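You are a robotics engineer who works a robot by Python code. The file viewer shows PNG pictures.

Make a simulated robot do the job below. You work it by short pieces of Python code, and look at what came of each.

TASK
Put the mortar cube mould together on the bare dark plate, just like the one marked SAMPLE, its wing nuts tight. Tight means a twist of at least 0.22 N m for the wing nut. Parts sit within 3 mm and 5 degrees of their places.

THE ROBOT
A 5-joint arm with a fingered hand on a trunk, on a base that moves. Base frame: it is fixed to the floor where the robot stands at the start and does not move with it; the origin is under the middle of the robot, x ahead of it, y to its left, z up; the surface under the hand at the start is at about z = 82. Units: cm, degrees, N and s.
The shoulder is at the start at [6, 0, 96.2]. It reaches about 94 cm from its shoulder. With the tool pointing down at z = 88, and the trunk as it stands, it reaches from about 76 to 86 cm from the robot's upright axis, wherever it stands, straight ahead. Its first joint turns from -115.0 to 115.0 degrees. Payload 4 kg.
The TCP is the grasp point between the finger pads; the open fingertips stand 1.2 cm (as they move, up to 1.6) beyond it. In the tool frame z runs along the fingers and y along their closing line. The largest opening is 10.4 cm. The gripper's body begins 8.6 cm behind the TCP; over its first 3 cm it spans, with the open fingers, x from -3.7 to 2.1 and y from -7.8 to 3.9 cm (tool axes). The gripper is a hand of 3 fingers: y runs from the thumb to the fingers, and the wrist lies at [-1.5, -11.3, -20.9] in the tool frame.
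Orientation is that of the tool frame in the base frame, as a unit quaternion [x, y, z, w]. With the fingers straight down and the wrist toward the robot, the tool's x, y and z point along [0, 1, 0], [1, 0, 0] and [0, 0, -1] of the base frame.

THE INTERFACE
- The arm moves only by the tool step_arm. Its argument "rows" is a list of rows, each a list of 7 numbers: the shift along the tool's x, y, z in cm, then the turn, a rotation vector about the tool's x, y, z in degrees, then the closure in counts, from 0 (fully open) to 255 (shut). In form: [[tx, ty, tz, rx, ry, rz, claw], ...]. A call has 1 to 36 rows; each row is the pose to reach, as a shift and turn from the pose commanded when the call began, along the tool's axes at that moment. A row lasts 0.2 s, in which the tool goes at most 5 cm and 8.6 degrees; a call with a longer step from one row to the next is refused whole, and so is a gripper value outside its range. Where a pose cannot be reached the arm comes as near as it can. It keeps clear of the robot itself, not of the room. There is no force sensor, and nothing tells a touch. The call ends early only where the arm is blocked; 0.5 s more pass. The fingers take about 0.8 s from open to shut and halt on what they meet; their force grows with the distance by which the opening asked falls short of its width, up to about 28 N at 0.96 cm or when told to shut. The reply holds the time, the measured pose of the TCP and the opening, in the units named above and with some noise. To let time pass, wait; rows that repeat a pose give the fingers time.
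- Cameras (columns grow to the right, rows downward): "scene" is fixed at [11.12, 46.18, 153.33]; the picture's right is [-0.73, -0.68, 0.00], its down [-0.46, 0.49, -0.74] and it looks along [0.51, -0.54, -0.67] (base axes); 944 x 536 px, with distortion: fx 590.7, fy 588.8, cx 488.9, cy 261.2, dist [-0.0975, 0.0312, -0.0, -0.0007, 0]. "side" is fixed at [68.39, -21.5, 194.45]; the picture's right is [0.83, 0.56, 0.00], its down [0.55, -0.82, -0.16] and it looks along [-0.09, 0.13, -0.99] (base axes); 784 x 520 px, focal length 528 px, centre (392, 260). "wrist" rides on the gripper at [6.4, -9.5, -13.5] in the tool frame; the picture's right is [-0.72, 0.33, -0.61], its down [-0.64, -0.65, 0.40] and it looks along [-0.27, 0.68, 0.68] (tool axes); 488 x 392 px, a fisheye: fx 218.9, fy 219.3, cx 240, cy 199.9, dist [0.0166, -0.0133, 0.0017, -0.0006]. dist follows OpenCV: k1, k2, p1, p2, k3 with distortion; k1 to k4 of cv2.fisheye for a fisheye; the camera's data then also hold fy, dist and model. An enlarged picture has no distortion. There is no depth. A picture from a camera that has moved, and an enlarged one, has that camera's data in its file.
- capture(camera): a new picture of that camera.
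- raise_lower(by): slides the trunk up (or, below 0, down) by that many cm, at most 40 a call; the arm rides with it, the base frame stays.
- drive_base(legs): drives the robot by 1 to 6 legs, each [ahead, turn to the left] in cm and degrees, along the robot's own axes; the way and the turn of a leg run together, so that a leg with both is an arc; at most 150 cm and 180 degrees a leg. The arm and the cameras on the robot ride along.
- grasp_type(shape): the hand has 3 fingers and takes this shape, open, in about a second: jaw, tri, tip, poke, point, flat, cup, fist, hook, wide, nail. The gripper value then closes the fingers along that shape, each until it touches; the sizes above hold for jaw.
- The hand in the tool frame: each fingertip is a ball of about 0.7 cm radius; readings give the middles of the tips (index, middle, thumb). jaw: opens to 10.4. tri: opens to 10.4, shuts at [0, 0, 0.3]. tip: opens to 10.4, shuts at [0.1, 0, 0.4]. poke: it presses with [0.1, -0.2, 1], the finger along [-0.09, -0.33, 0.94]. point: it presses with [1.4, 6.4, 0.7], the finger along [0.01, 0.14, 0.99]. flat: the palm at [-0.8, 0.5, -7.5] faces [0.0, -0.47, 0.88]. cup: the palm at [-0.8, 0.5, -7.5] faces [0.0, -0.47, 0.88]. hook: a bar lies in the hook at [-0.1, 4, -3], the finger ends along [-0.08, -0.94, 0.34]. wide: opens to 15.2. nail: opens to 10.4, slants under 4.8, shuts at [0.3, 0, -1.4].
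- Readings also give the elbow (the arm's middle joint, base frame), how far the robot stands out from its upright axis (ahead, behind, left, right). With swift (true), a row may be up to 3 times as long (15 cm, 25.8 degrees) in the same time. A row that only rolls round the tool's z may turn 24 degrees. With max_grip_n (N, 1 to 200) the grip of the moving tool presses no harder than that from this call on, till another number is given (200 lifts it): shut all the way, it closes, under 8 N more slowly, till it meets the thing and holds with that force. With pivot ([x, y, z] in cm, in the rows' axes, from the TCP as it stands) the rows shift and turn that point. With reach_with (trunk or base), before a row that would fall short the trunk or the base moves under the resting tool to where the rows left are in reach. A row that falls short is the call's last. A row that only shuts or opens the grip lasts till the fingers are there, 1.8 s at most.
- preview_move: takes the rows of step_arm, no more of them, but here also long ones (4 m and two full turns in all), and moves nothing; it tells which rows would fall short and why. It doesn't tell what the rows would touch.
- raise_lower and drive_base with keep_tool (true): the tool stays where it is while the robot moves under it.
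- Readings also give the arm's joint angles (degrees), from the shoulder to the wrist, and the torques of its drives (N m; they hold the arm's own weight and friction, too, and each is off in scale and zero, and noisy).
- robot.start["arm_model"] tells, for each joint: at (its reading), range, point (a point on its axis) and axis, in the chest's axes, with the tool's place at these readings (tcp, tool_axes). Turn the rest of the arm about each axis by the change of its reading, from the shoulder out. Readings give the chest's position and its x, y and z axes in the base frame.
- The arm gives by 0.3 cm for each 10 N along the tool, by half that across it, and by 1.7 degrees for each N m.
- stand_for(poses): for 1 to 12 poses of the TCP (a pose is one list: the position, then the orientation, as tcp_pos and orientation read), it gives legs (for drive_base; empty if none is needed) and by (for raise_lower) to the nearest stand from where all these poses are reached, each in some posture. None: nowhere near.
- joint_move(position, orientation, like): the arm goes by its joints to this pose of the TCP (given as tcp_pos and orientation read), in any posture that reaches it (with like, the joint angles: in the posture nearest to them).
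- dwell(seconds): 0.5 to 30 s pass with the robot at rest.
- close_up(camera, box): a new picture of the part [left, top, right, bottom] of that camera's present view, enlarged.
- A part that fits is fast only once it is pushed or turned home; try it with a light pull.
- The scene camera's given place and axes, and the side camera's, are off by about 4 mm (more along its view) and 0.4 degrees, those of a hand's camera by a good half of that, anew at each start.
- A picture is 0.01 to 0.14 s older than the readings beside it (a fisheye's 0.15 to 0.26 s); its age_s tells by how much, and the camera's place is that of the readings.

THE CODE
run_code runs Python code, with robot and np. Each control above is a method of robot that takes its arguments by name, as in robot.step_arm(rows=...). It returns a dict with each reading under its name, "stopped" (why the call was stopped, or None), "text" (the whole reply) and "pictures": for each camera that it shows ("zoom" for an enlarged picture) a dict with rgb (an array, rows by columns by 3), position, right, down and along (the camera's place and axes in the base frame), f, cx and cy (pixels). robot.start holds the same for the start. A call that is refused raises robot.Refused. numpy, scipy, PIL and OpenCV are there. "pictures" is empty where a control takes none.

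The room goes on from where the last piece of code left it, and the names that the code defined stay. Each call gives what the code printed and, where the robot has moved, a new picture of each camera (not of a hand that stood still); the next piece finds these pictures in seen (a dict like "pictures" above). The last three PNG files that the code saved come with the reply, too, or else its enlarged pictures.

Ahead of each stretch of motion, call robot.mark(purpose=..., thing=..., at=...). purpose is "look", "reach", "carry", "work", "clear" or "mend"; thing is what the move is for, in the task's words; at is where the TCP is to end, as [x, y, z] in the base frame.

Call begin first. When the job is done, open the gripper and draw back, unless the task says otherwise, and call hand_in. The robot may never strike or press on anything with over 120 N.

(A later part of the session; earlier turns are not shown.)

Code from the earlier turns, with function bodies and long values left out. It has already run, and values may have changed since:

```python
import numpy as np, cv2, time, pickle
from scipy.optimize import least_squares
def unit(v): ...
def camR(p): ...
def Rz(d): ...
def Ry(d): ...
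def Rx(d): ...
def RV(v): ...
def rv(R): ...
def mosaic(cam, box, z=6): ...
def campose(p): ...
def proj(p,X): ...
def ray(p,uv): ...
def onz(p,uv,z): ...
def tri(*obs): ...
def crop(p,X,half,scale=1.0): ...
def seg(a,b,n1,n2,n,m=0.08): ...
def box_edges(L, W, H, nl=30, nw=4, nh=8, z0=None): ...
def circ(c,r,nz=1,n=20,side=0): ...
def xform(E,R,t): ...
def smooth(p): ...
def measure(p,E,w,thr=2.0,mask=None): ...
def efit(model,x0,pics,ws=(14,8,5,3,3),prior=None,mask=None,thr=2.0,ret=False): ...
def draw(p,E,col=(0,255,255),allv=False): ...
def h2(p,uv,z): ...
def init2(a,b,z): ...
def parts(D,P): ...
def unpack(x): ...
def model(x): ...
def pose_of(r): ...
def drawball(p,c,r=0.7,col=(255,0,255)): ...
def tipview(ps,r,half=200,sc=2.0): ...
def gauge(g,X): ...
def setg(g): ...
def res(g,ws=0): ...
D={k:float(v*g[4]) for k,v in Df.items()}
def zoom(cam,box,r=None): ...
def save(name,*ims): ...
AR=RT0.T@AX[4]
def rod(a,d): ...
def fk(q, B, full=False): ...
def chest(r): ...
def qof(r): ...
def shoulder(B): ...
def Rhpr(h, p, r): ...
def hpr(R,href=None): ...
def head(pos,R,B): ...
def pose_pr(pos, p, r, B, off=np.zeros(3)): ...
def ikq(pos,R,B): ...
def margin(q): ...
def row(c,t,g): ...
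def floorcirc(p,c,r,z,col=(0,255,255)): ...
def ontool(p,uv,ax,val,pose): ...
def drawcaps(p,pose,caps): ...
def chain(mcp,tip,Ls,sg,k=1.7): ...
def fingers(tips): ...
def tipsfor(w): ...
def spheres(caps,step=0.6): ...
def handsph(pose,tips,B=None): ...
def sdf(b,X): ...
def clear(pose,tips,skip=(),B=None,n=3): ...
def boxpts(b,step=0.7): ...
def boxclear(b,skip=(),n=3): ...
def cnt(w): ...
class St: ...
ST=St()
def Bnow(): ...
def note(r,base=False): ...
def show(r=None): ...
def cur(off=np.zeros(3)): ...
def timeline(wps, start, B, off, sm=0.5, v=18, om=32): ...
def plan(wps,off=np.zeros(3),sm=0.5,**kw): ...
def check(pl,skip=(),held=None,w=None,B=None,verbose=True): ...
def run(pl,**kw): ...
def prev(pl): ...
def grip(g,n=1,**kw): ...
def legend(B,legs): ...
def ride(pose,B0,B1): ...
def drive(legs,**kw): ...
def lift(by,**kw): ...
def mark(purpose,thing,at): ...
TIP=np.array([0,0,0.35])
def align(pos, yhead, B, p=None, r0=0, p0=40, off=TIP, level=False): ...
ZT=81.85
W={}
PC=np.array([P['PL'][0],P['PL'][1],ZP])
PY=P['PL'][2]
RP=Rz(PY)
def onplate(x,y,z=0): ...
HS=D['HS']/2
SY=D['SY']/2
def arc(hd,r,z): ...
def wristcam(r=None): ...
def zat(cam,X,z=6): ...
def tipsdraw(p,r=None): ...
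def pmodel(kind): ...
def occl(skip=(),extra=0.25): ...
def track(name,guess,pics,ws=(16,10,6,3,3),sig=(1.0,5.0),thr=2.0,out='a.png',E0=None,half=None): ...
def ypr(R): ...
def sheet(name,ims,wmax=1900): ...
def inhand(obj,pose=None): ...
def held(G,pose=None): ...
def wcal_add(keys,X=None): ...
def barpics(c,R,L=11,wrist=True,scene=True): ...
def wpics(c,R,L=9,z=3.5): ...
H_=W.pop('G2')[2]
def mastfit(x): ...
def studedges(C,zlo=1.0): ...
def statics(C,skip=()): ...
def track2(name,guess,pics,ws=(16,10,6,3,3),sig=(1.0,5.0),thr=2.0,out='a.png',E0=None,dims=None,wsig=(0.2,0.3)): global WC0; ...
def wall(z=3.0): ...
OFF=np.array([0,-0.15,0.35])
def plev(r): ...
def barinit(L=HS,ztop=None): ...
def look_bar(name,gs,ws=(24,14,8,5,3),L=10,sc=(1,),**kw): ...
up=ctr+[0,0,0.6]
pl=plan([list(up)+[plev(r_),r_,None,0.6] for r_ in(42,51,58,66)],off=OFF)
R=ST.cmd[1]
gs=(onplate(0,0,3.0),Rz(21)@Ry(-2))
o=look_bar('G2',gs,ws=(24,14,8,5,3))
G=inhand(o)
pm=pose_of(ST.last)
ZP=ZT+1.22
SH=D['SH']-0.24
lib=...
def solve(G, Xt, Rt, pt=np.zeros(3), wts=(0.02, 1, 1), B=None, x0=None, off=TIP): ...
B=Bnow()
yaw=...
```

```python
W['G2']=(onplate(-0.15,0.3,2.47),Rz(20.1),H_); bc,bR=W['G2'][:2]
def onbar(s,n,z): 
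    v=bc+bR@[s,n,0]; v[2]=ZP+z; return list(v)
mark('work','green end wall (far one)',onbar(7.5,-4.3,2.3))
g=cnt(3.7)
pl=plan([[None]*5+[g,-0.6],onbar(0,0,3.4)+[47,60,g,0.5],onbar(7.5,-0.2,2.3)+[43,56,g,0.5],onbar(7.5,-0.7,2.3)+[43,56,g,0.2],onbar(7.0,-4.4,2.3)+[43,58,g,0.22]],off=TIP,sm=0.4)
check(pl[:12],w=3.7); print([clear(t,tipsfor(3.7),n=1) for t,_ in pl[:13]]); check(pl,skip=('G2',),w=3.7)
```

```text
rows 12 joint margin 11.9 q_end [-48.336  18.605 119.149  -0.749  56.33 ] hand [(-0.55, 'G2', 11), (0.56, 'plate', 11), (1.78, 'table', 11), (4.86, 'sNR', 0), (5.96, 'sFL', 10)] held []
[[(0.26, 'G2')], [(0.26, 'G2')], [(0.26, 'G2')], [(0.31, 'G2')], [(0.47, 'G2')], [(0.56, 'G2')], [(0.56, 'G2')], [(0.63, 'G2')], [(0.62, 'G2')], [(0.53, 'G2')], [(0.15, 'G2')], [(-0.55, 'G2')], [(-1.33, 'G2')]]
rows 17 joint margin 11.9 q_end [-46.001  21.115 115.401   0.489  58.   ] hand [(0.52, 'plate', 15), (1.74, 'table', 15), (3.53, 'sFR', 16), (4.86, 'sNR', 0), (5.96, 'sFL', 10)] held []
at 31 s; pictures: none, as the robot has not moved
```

```python
pl=plan([[None]*5+[g,-0.7],onbar(0,0,3.4)+[47,60,g,0.4],onbar(7.5,-0.2,2.45)+[43,56,g,0.45],onbar(7.5,-0.7,2.45)+[43,56,g,0.2],onbar(7.0,-4.5,2.45)+[43,58,g,0.2]],off=TIP,sm=0.4)
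run(pl)
def holes(name,z,guess):
    # coarse pose of a bar from its two holes in the top camera
    out=[]
    for s in(-1,1):
        p=zat('side',guess[0]+guess[1]@[s*HS,0,0]); im=p['rgb'].astype(int)
        col=(im[...,1]-im[...,0]>15) if name[0]=='G' else (im[...,0]-im[...,1]>50)
        col=cv2.morphologyEx(col.astype(np.uint8),cv2.MORPH_CLOSE,np.ones((3,3),np.uint8))
        lum=im.sum(2); ref=np.median(lum[col>0]) if col.any() else 200
        dark=((lum<0.45*ref)).astype(np.uint8); n,lab,st,cen=cv2.connectedComponentsWithStats(dark); best=None
        for i in range(1,n):
            if 150<st[i,4]<900 and max(st[i,2],st[i,3])<36:
                a=np.linspace(0,6.28,24); ring=col[np.clip((cen[i,1]+21*np.sin(a)).astype(int),0,519),np.clip((cen[i,0]+21*np.cos(a)).astype(int),0,783)].mean()
                if ring>0.6 and(best is None or ring>best[0]): best=(ring,onz(p,cen[i],z))
        out.append(None if best is None else best[1])
    print('holes',out); return out
gs=(onplate(0,-2,2.47),Rz(6)); hs=holes('G2',ZP+4.94,gs)
```

```text
t 36.3 tcp [ 61.97 -15.92  85.76] err [ 0.166  0.228 -0.041] [0.233 0.454 0.192] w 3.57 q [-46.1  21.1 115.2   1.   58. ] tq [  1.   -14.66  -6.51  -0.94   0.01] B [  8.231  16.411  96.111 -76.75 ] tips [[0.57, 2.59, 0.44], [-1.05, 2.62, 0.37], [-0.01, -2.58, 0.27]]
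holes [array([ 42.763, -17.246,  88.01 ]), array([ 66.093, -15.039,  88.01 ])]
at 36 s; pictures: scene, wrist, side, 189_zoom.png, 190_zoom.png
```

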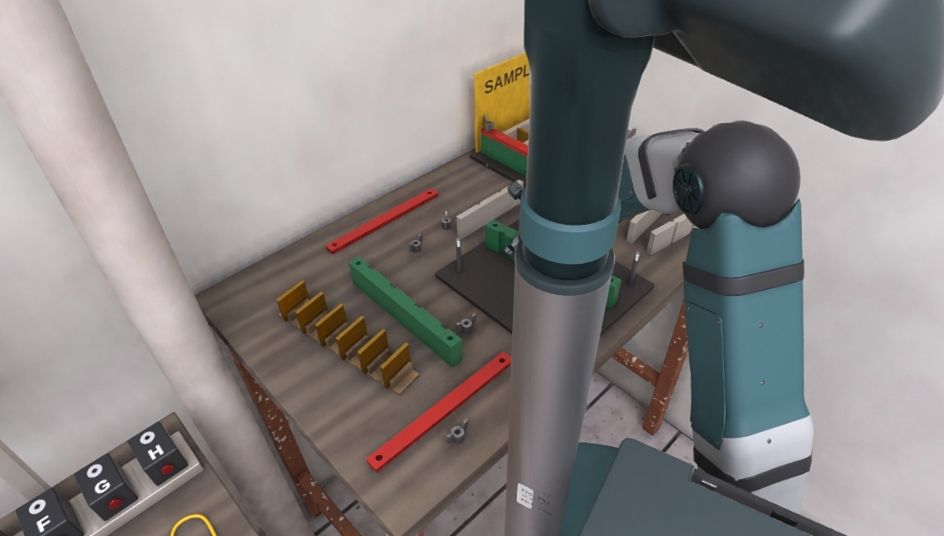

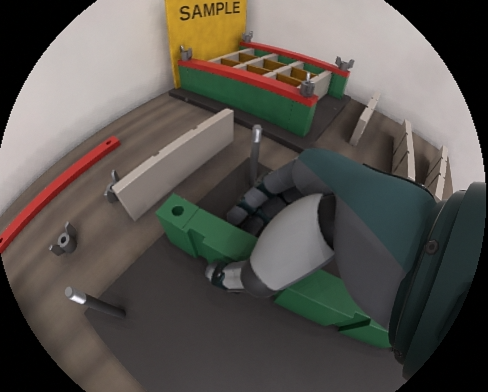

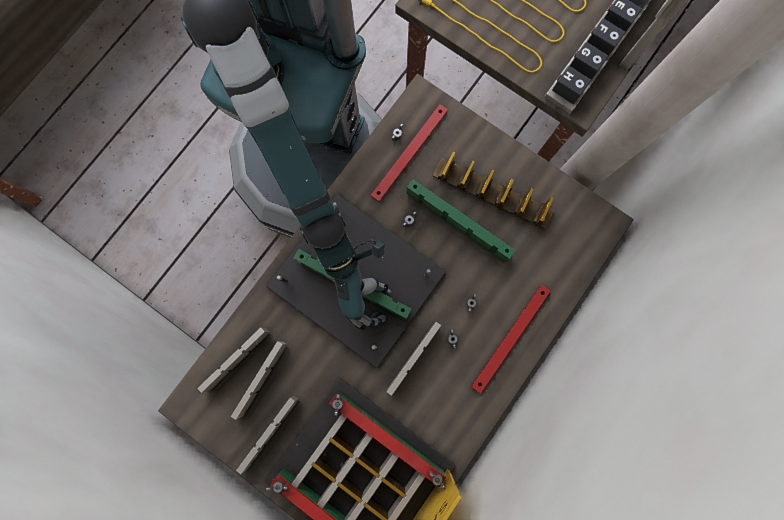

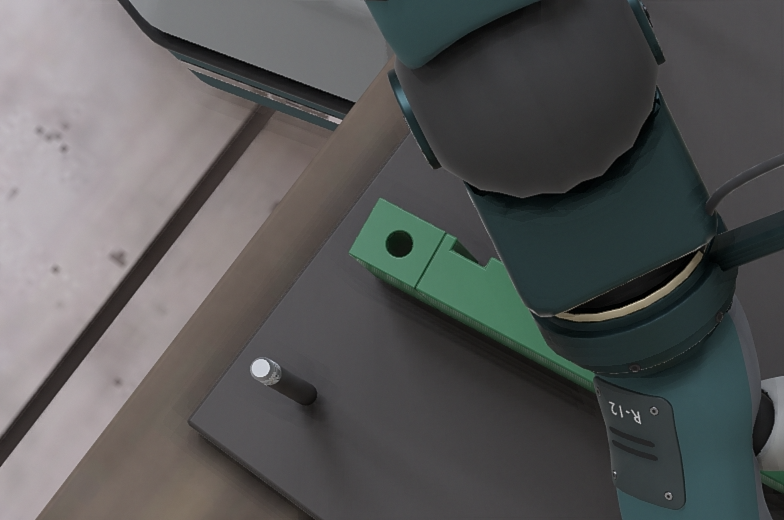

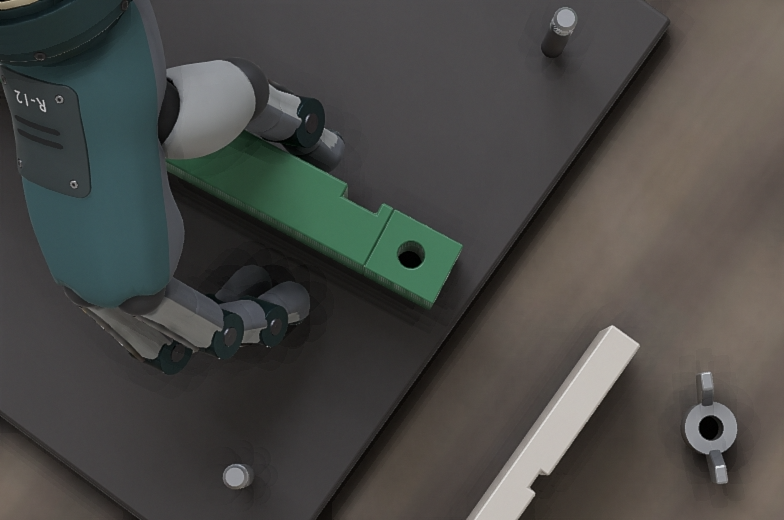

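```python
d=hs[1]-hs[0]; gs=(np.r_[(hs[0]+hs[1])[:2]/2,ZP+2.47],Rz(np.degrees(np.arctan2(d[1],d[0]))))
o=look_bar('G2',gs,ws=(10,6,3,3),out=None); W['G2']=(o[0],Rz(ypr(o[1])[0]),H_); bc,bR=W['G2'][:2]
e=pose_of(ST.last)[0]-ST.cmd[0]
pos=np.array(onbar(0,0,3.45)); a=align(pos,ypr(bR)[0]-90,Bnow(),p=46,r0=55); t=pose_pr(pos,a[0],a[1],Bnow(),TIP); print(a,head(*t,Bnow()),ypr(bR)[0]-head(*t,Bnow()))
mark('reach','green end wall (far one)',pos)
pl=plan([onbar(6.3,0.1,2.7)+[44,58,None,0.3],list(pos)+[a[0],a[1],None,0.5]],off=TIP,sm=0.4); check(pl,w=3.6); run(pl)
grip(255,1,max_grip_n=22)
o=look_bar('G2',W['G2'],ws=(12,6,3,3))
```

```text
G2 c [ 54.402 -16.087  85.553] plate [ 0.459 -1.534  2.483] ypr [7.951 0.1   0.069] moved [-0.026  0.055  0.013  0.059  0.106  0.197] sd [0.006 0.004 0.019 0.068 0.11  0.021] fit 515 0.98 595 0.92 wcam [-0.171  0.444  0.259  0.     0.063 -0.022]
(46, np.float64(59.20187053212507), {'yaw': np.float64(5.5), 'dip': np.float64(-7.1), 'a': np.float64(38.2)}) -35.13622190880021 40.737973154424154
rows 7 joint margin 16.8 q_end [-41.614  10.878 130.164  -7.037  59.202] hand [(0.09, 'G2', 0), (0.72, 'plate', 0), (1.94, 'table', 0), (3.74, 'sFR', 0), (4.87, 'sNR', 6)] held []
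t 38.7 tcp [ 54.32 -16.27  86.79] err [ 0.125 -0.108 -0.002] [0.088 0.319 0.309] w 3.6 q [-41.7  11.1 130.   -7.   59. ] tq [  0.89 -11.56  -6.25  -0.9   -0.01] B [  8.23   16.411  96.111 -76.75 ] tips [[0.57, 2.59, 0.44], [-1.05, 2.62, 0.37], [0.0, -2.73, 0.25]]
t 40.0 tcp [ 54.35 -16.23  86.72] err [ 0.155 -0.068 -0.072] [0.033 0.106 0.144] w 1.54 q [-41.6  11.1 130.   -7.   59. ] tq [  0.37 -11.87  -5.62  -0.74   0.04] B [  8.229  16.41   96.111 -76.75 ] tips [[0.55, 1.27, 0.47], [-1.15, 1.4, 0.38], [-0.02, -1.92, 0.31]]
G2 c [ 54.398 -16.089  85.528] plate [ 0.454 -1.536  2.458] ypr [ 7.967 -0.041 -0.062] moved [-0.004 -0.002 -0.025 -0.057 -0.047  0.016] sd [0.006 0.004 0.018 0.065 0.095 0.025] fit 573 0.98 584 0.98 wcam [-0.077  0.485  0.248  0.15   0.035  0.221]
at 40 s; pictures: scene, wrist, side, a.png
```

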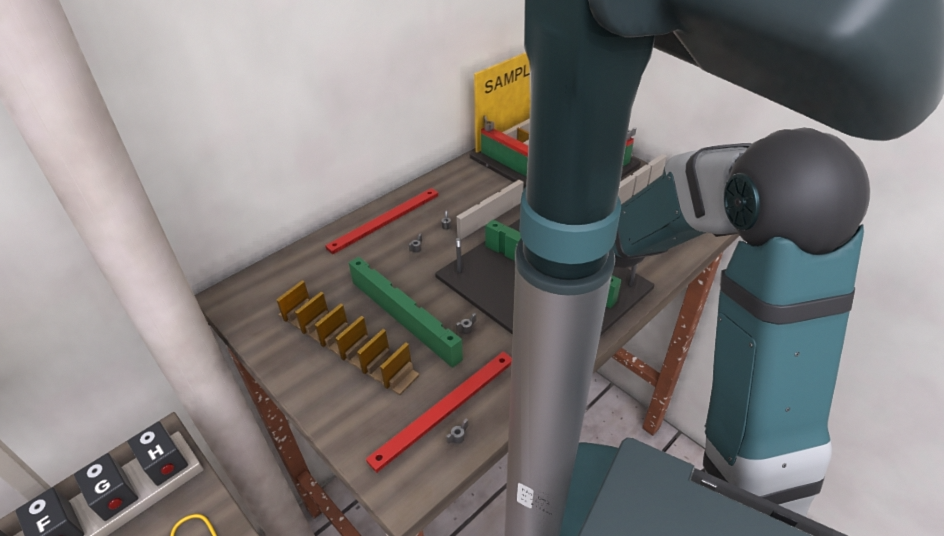

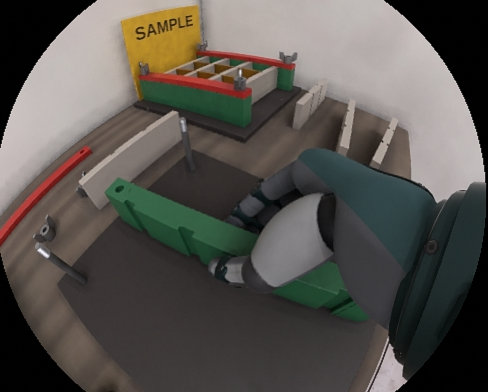

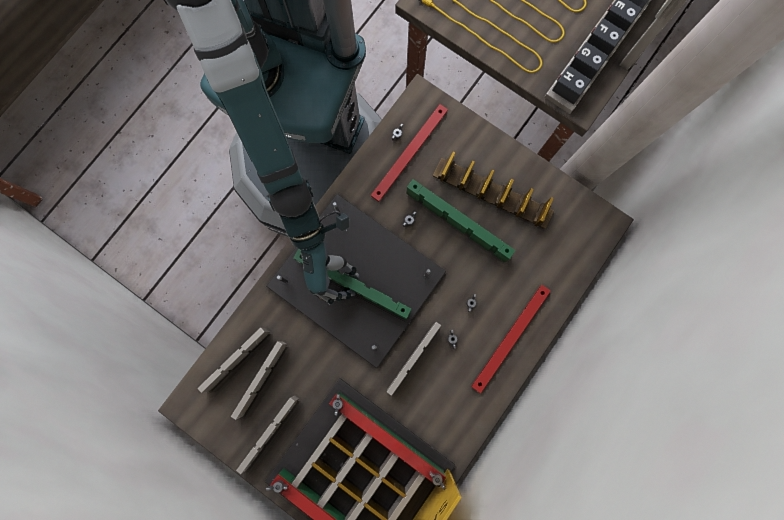

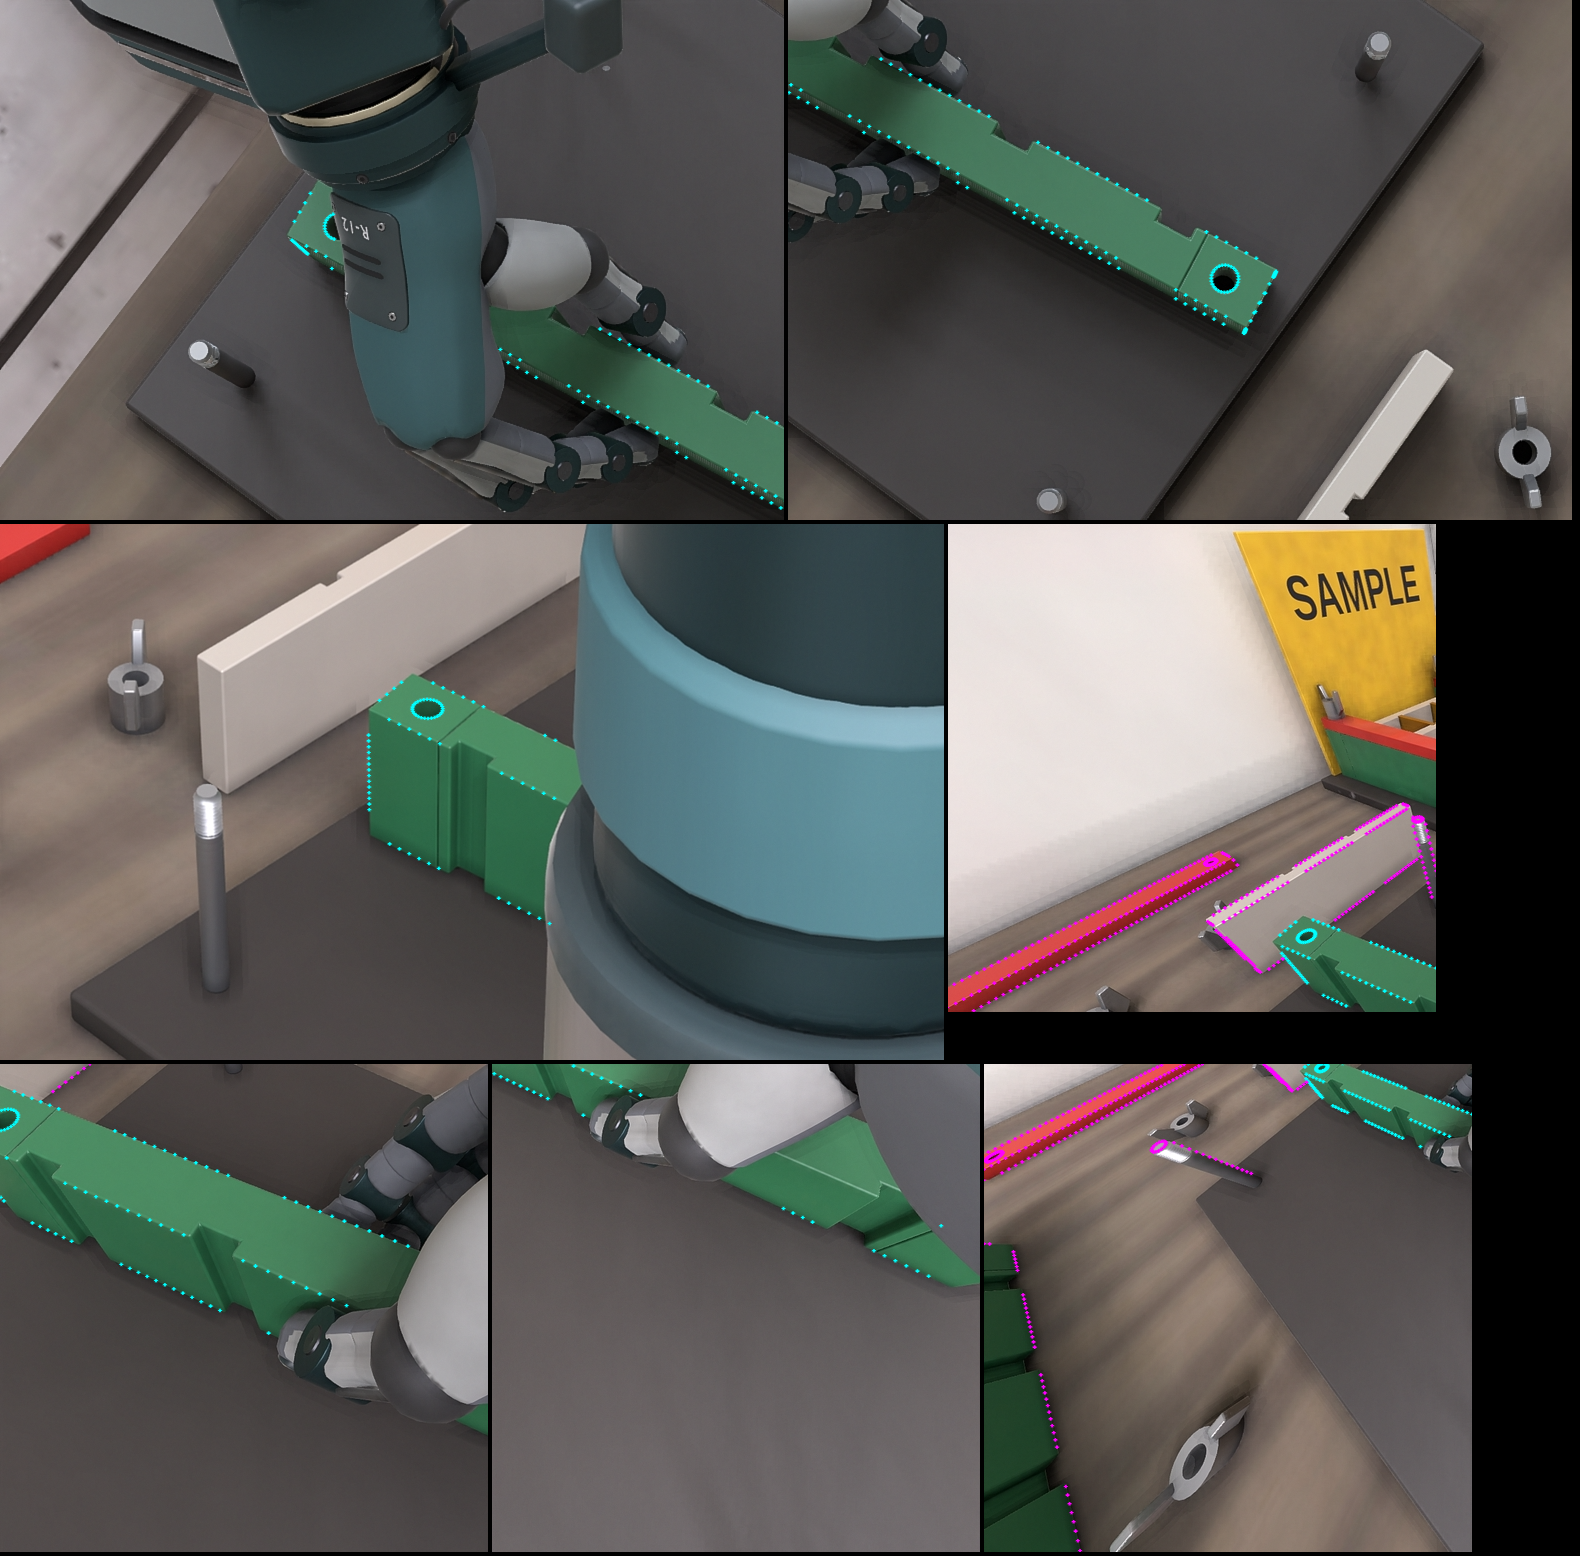

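```python
G=inhand(o); W.pop('G2'); BOT=np.array([0,0,-2.47])
w,e,t=solve(G,onplate(0,-SY,SH+0.8),RP,BOT); print(w,e); c=cur(TIP)
mark('carry','green end wall (far one)',np.array(w[:3])-[0,0,SH+0.8])
pl=plan([[c[0],c[1],c[2]+2,None,None,None,0.4],[c[0],c[1]-1.5,w[2]+0.7,w[3],w[4],None,0.6],[w[0],w[1]+1,w[2]+0.6,w[3],w[4],None,0.5],w+[None,0.25]],off=TIP)
check(pl,held=(G[0],G[1],H_),w=2.0); run(pl)
def report(o,ty,H=2.47):
    for s in(-1,1): print(' hole',s,'bottom off',RP.T@(o[0]+o[1]@[s*HS,0,-H]-onplate(s*HS,ty,SH)))
o=look_bar('G2',held(G),ws=(24,12,6,3,3),sc=(-1,1)); report(o,-SY)
```

```text
[np.float64(53.62875719782392), np.float64(-23.880147393187837), np.float64(94.7159742333195), np.float64(45.11597018917678), np.float64(60.574644875405184)] [ 1.258 -0.     0.001]
rows 12 joint margin 17.0 q_end [-34.609   7.477 117.714   9.699  60.575] hand [(2.09, 'plate', 0), (3.31, 'table', 0), (4.96, 'sNR', 0), (7.74, 'sNL', 0), (9.76, 'WB', 11)] held [(0.27, 'plate', 0), (0.79, 'sFR', 11), (0.79, 'sNR', 11), (1.49, 'table', 0), (5.34, 'WA', 3)]
t 43.7 tcp [ 53.49 -23.97  94.97] err [ 0.077 -0.038 -0.017] [-0.214  0.069  0.08 ] w 1.21 q [-34.6   7.4 118.1   9.3  60.3] tq [  0.46 -16.45 -11.72  -2.07   0.28] B [  8.231  16.408  96.111 -76.75 ] tips [[0.54, 1.4, 0.49], [-1.11, 1.29, 0.34], [0.2, -1.72, 0.2]]
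G2 c [ 53.704 -23.706  93.421] plate [ 0.074 -9.175 10.351] ypr [ 0.464 -0.374 14.899] moved [ 0.08   0.152 -0.303 13.618 -0.875  0.506] sd [0.006 0.005 0.019 0.094 0.096 0.045] fit 374 0.8 318 0.9 wcam [-0.09  -0.038  0.691 -0.459  0.125  0.545]
 hole -1 bottom off [0.085 0.642 0.503]
 hole 1 bottom off [0.084 0.831 0.656]
at 44 s; pictures: scene, wrist, side, a.png
```

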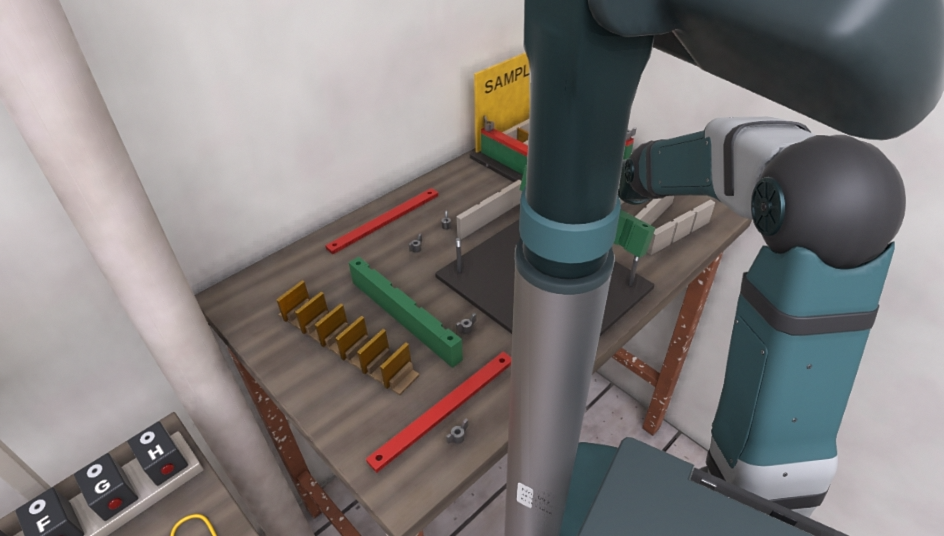

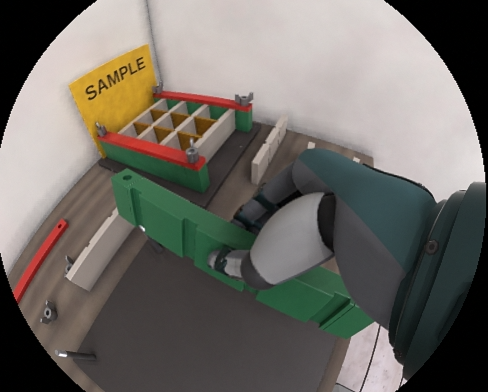

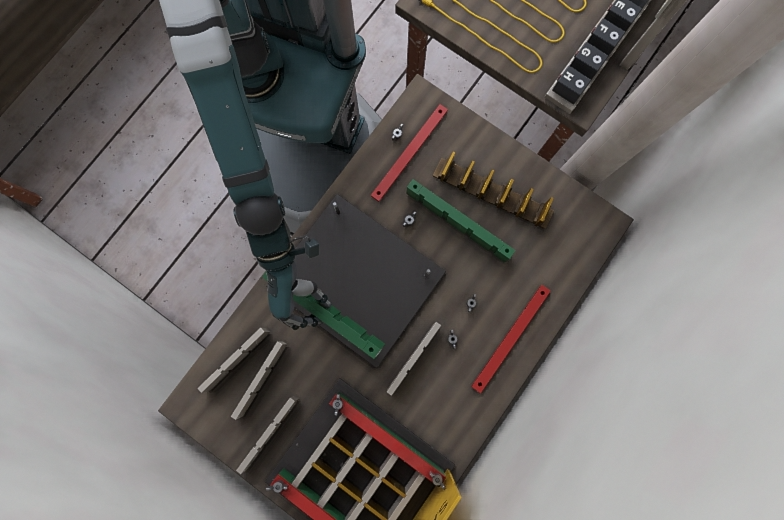

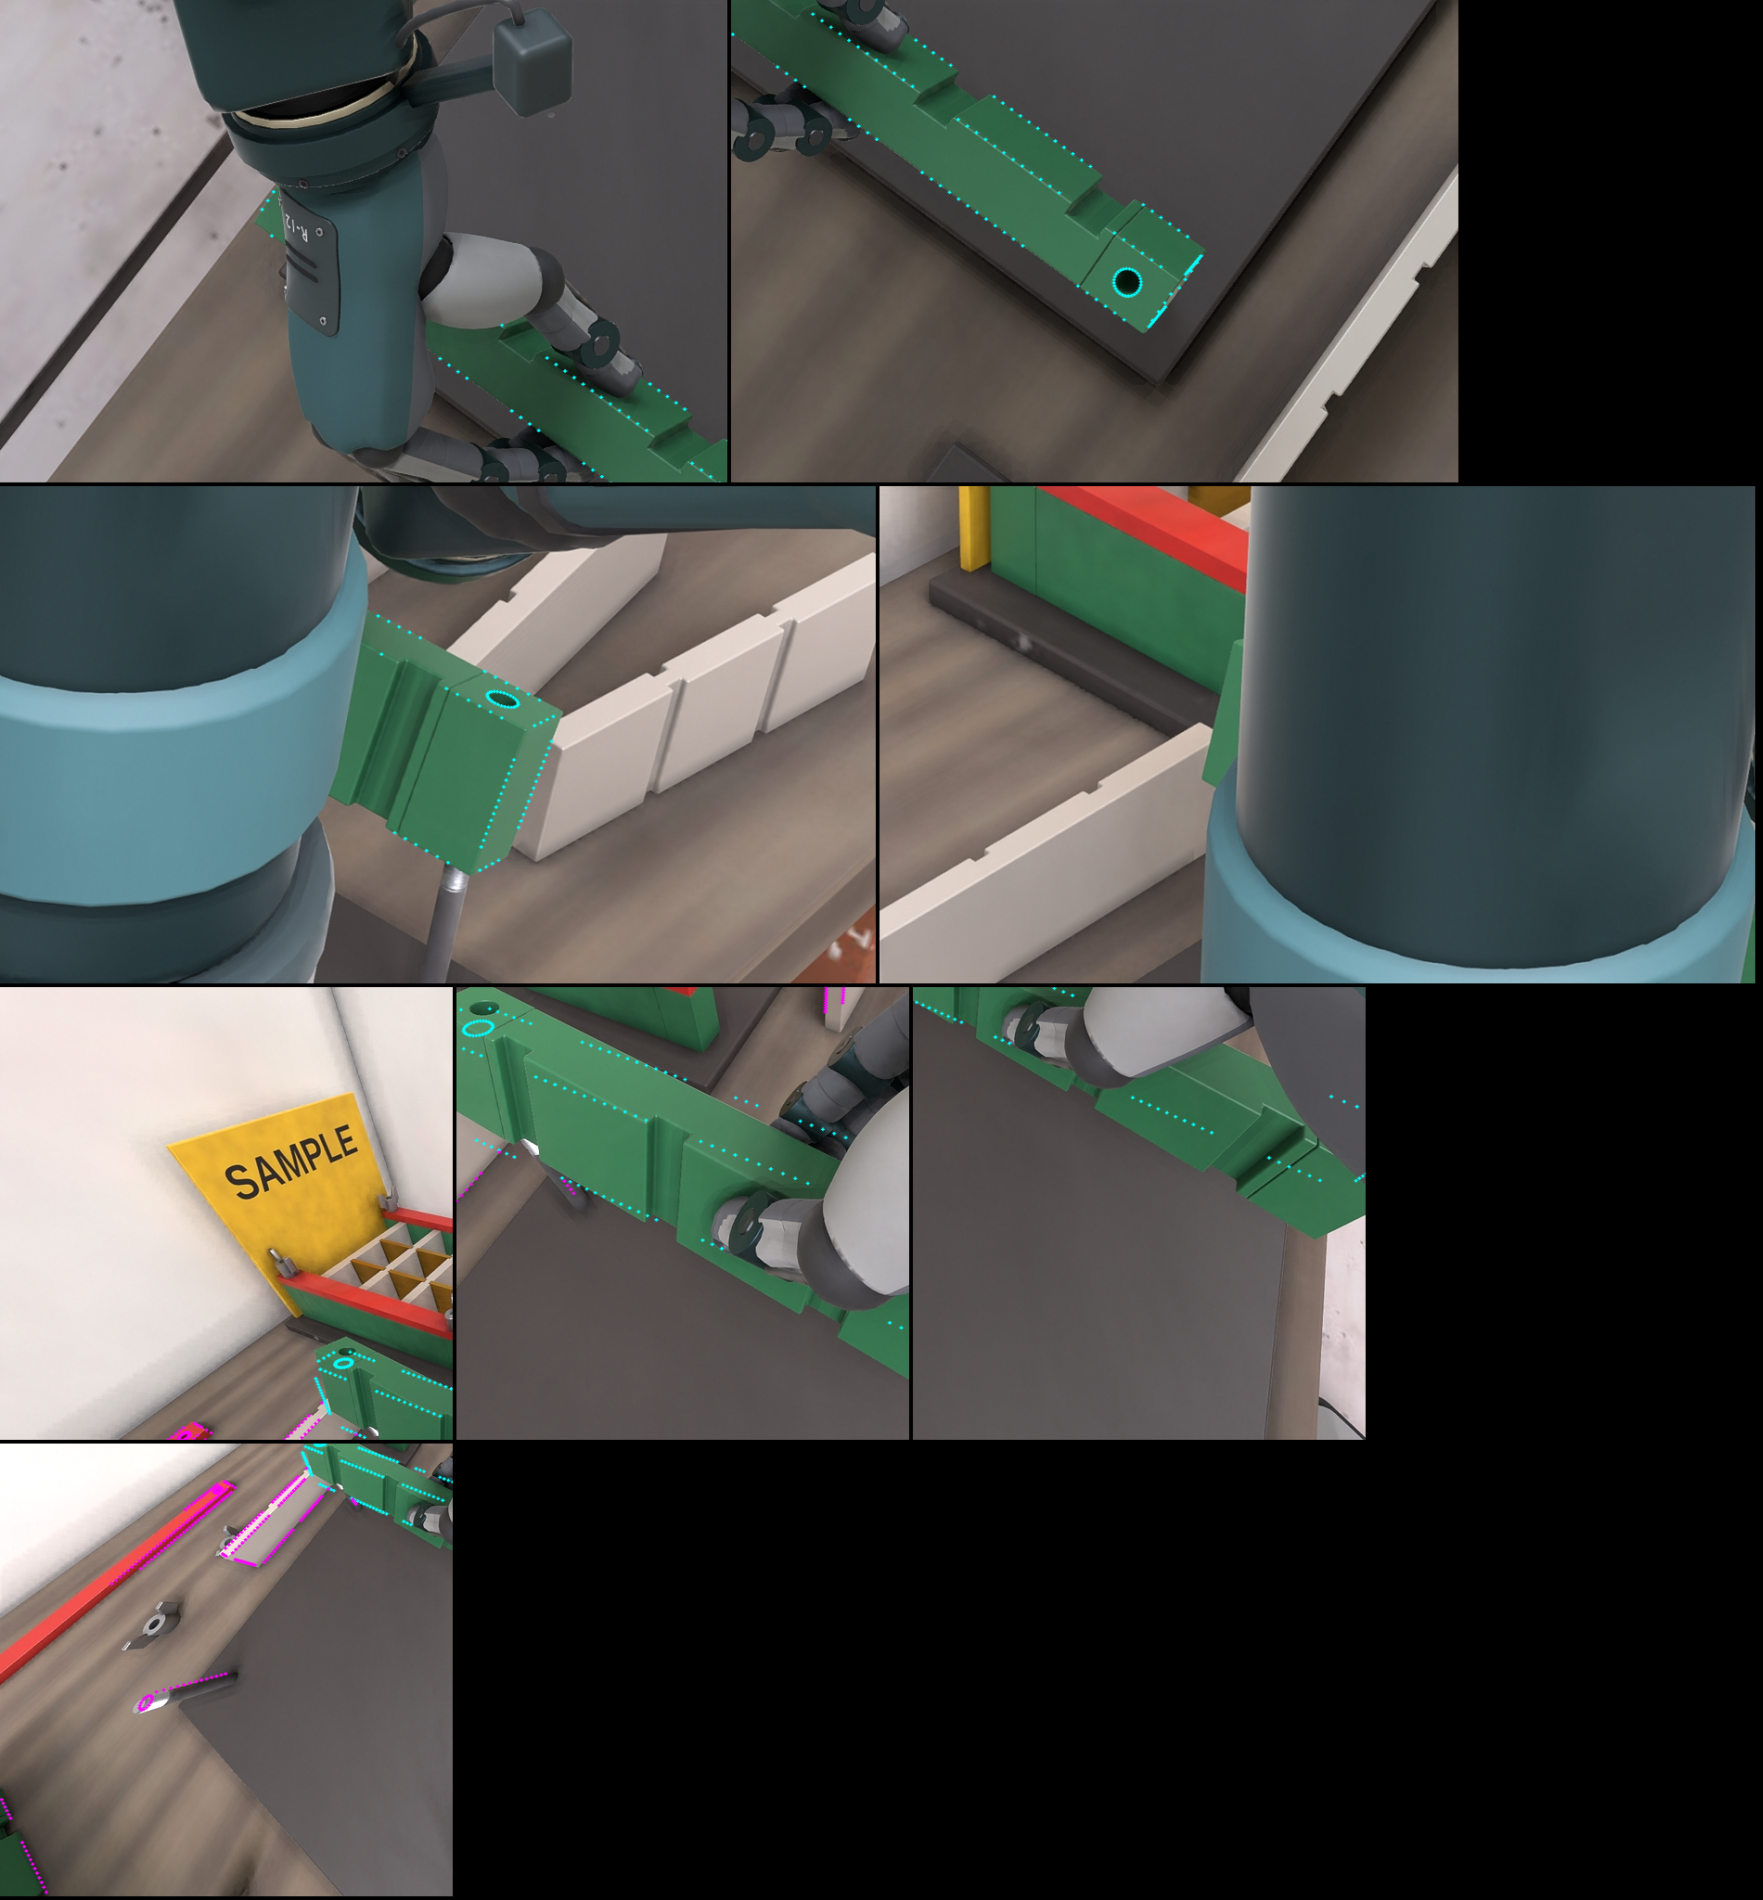

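```python
WC0=np.array([-0.12,0.46,0.26,0.12,-0.05,0.1])
o=look_bar('G2',o,ws=(14,8,5,3,3),sc=(-1,),wsig=(0.1,0.2)); report(o,-SY)
G=inhand(o); print('n in tool',G[1][:,1],'axis in tool',G[1][:,0],'up in tool',G[1][:,2],'a_r in obj',G[1].T@AR)
pm=pose_of(ST.last)
for t in ST.last['fingertips']: print(o[1].T@(pm[0]+pm[1]@np.array(t)-o[0]))
```

```text
G2 c [ 53.704 -23.708  93.406] plate [ 0.073 -9.177 10.336] ypr [ 0.481 -0.343 14.895] moved [-0.001 -0.002 -0.015 -0.003  0.031  0.017] sd [0.007 0.005 0.02  0.093 0.101 0.039] fit 339 0.84 318 0.97 wcam [-0.153  0.385  0.486  0.033  0.134  0.325]
 hole -1 bottom off [0.083 0.636 0.494]
 hole 1 bottom off [0.081 0.832 0.634]
n in tool [ 0.136 -0.99  -0.036] axis in tool [0.79  0.086 0.607] up in tool [ 0.598  0.111 -0.794] a_r in obj [ 0.536 -0.625 -0.567]
[ 0.651 -1.187  1.674]
[-0.755 -1.301  0.798]
[-0.066  1.865  1.345]
at 44 s; pictures: a.png
```

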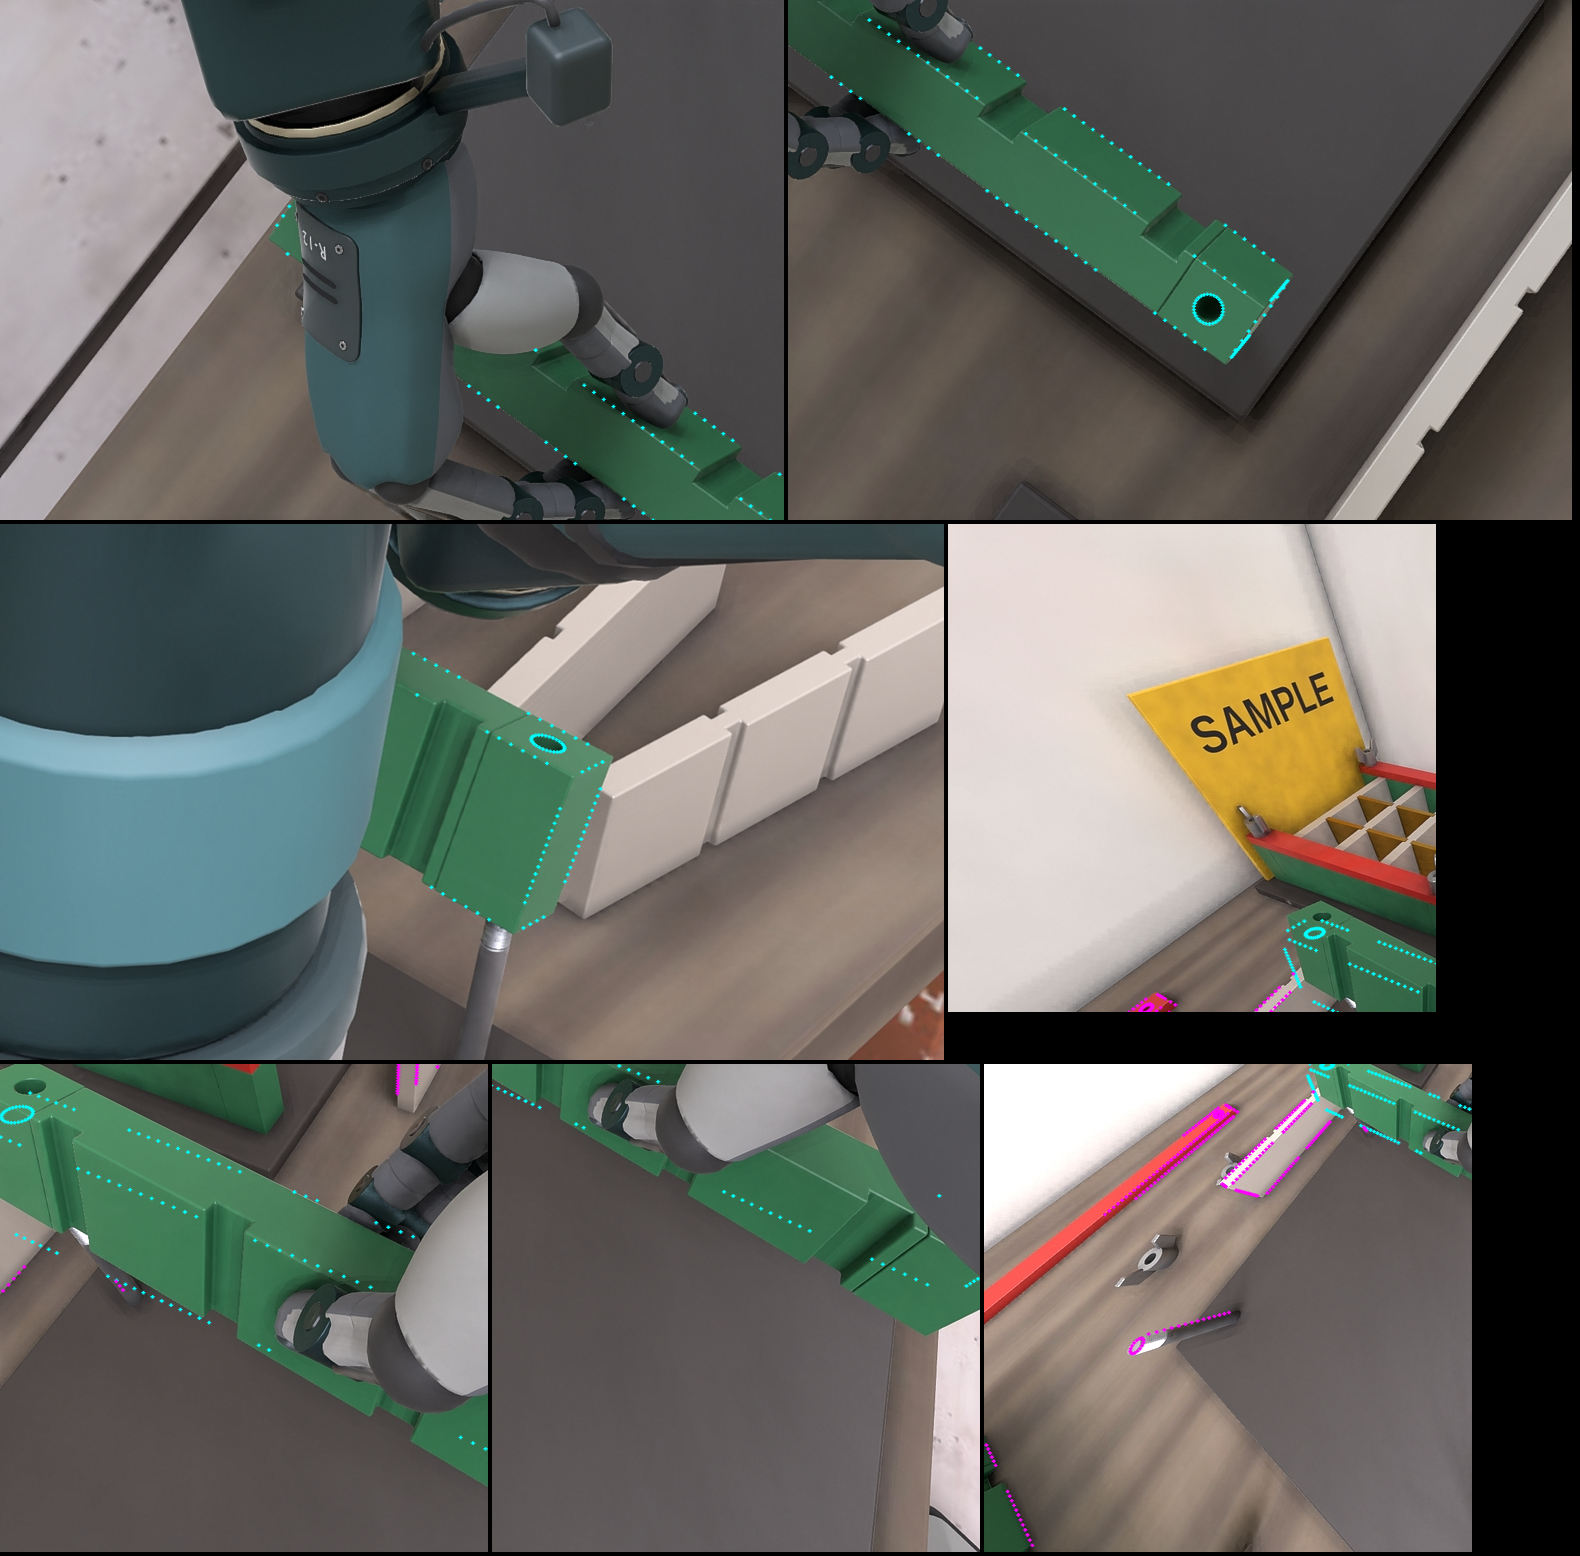

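```python
def wait(s=0.6):
    r=robot.dwell(seconds=s); note(r); show(); return r
wait(1.0)
WC0=np.array([-0.12,0.46,0.26,0.12,-0.05,0.1])
o=look_bar('G2',o,ws=(20,12,6,3,3),sc=(-1,),wsig=(0.1,0.2)); report(o,-SY)
G=inhand(o); print('n in tool',G[1][:,1],'axis in tool',G[1][:,0],'up in tool',G[1][:,2],'a_r in obj',G[1].T@AR)
```

```text
t 44.7 tcp [ 53.44 -23.98  94.89] err [ 0.027 -0.048 -0.097] [-0.214  0.069  0.08 ] w 1.22 q [-34.6   7.3 118.    9.4  60.3] tq [  0.54 -15.98 -10.87  -2.05   0.28] B [  8.232  16.406  96.111 -76.75 ] tips [[0.7, 1.24, 0.47], [-1.11, 1.29, 0.34], [0.06, -1.63, 0.29]]
G2 c [ 53.659 -23.731  93.509] plate [ 0.03  -9.202 10.439] ypr [ 3.084 -2.803 12.269] moved [-0.044 -0.023  0.103 -2.649 -2.434  2.53 ] sd [0.007 0.005 0.016 0.085 0.08  0.039] fit 529 0.84 313 0.9 wcam [-0.098  0.604  0.45   0.495 -0.01  -0.008]
 hole -1 bottom off [ 0.15  -0.023  0.072]
 hole 1 bottom off [0.089 1.233 1.215]
n in tool [ 0.066 -0.997 -0.033] axis in tool [0.814 0.035 0.58 ] up in tool [ 0.577  0.065 -0.814] a_r in obj [ 0.484 -0.626 -0.611]
at 45 s; pictures: scene, wrist, side, a.png
```

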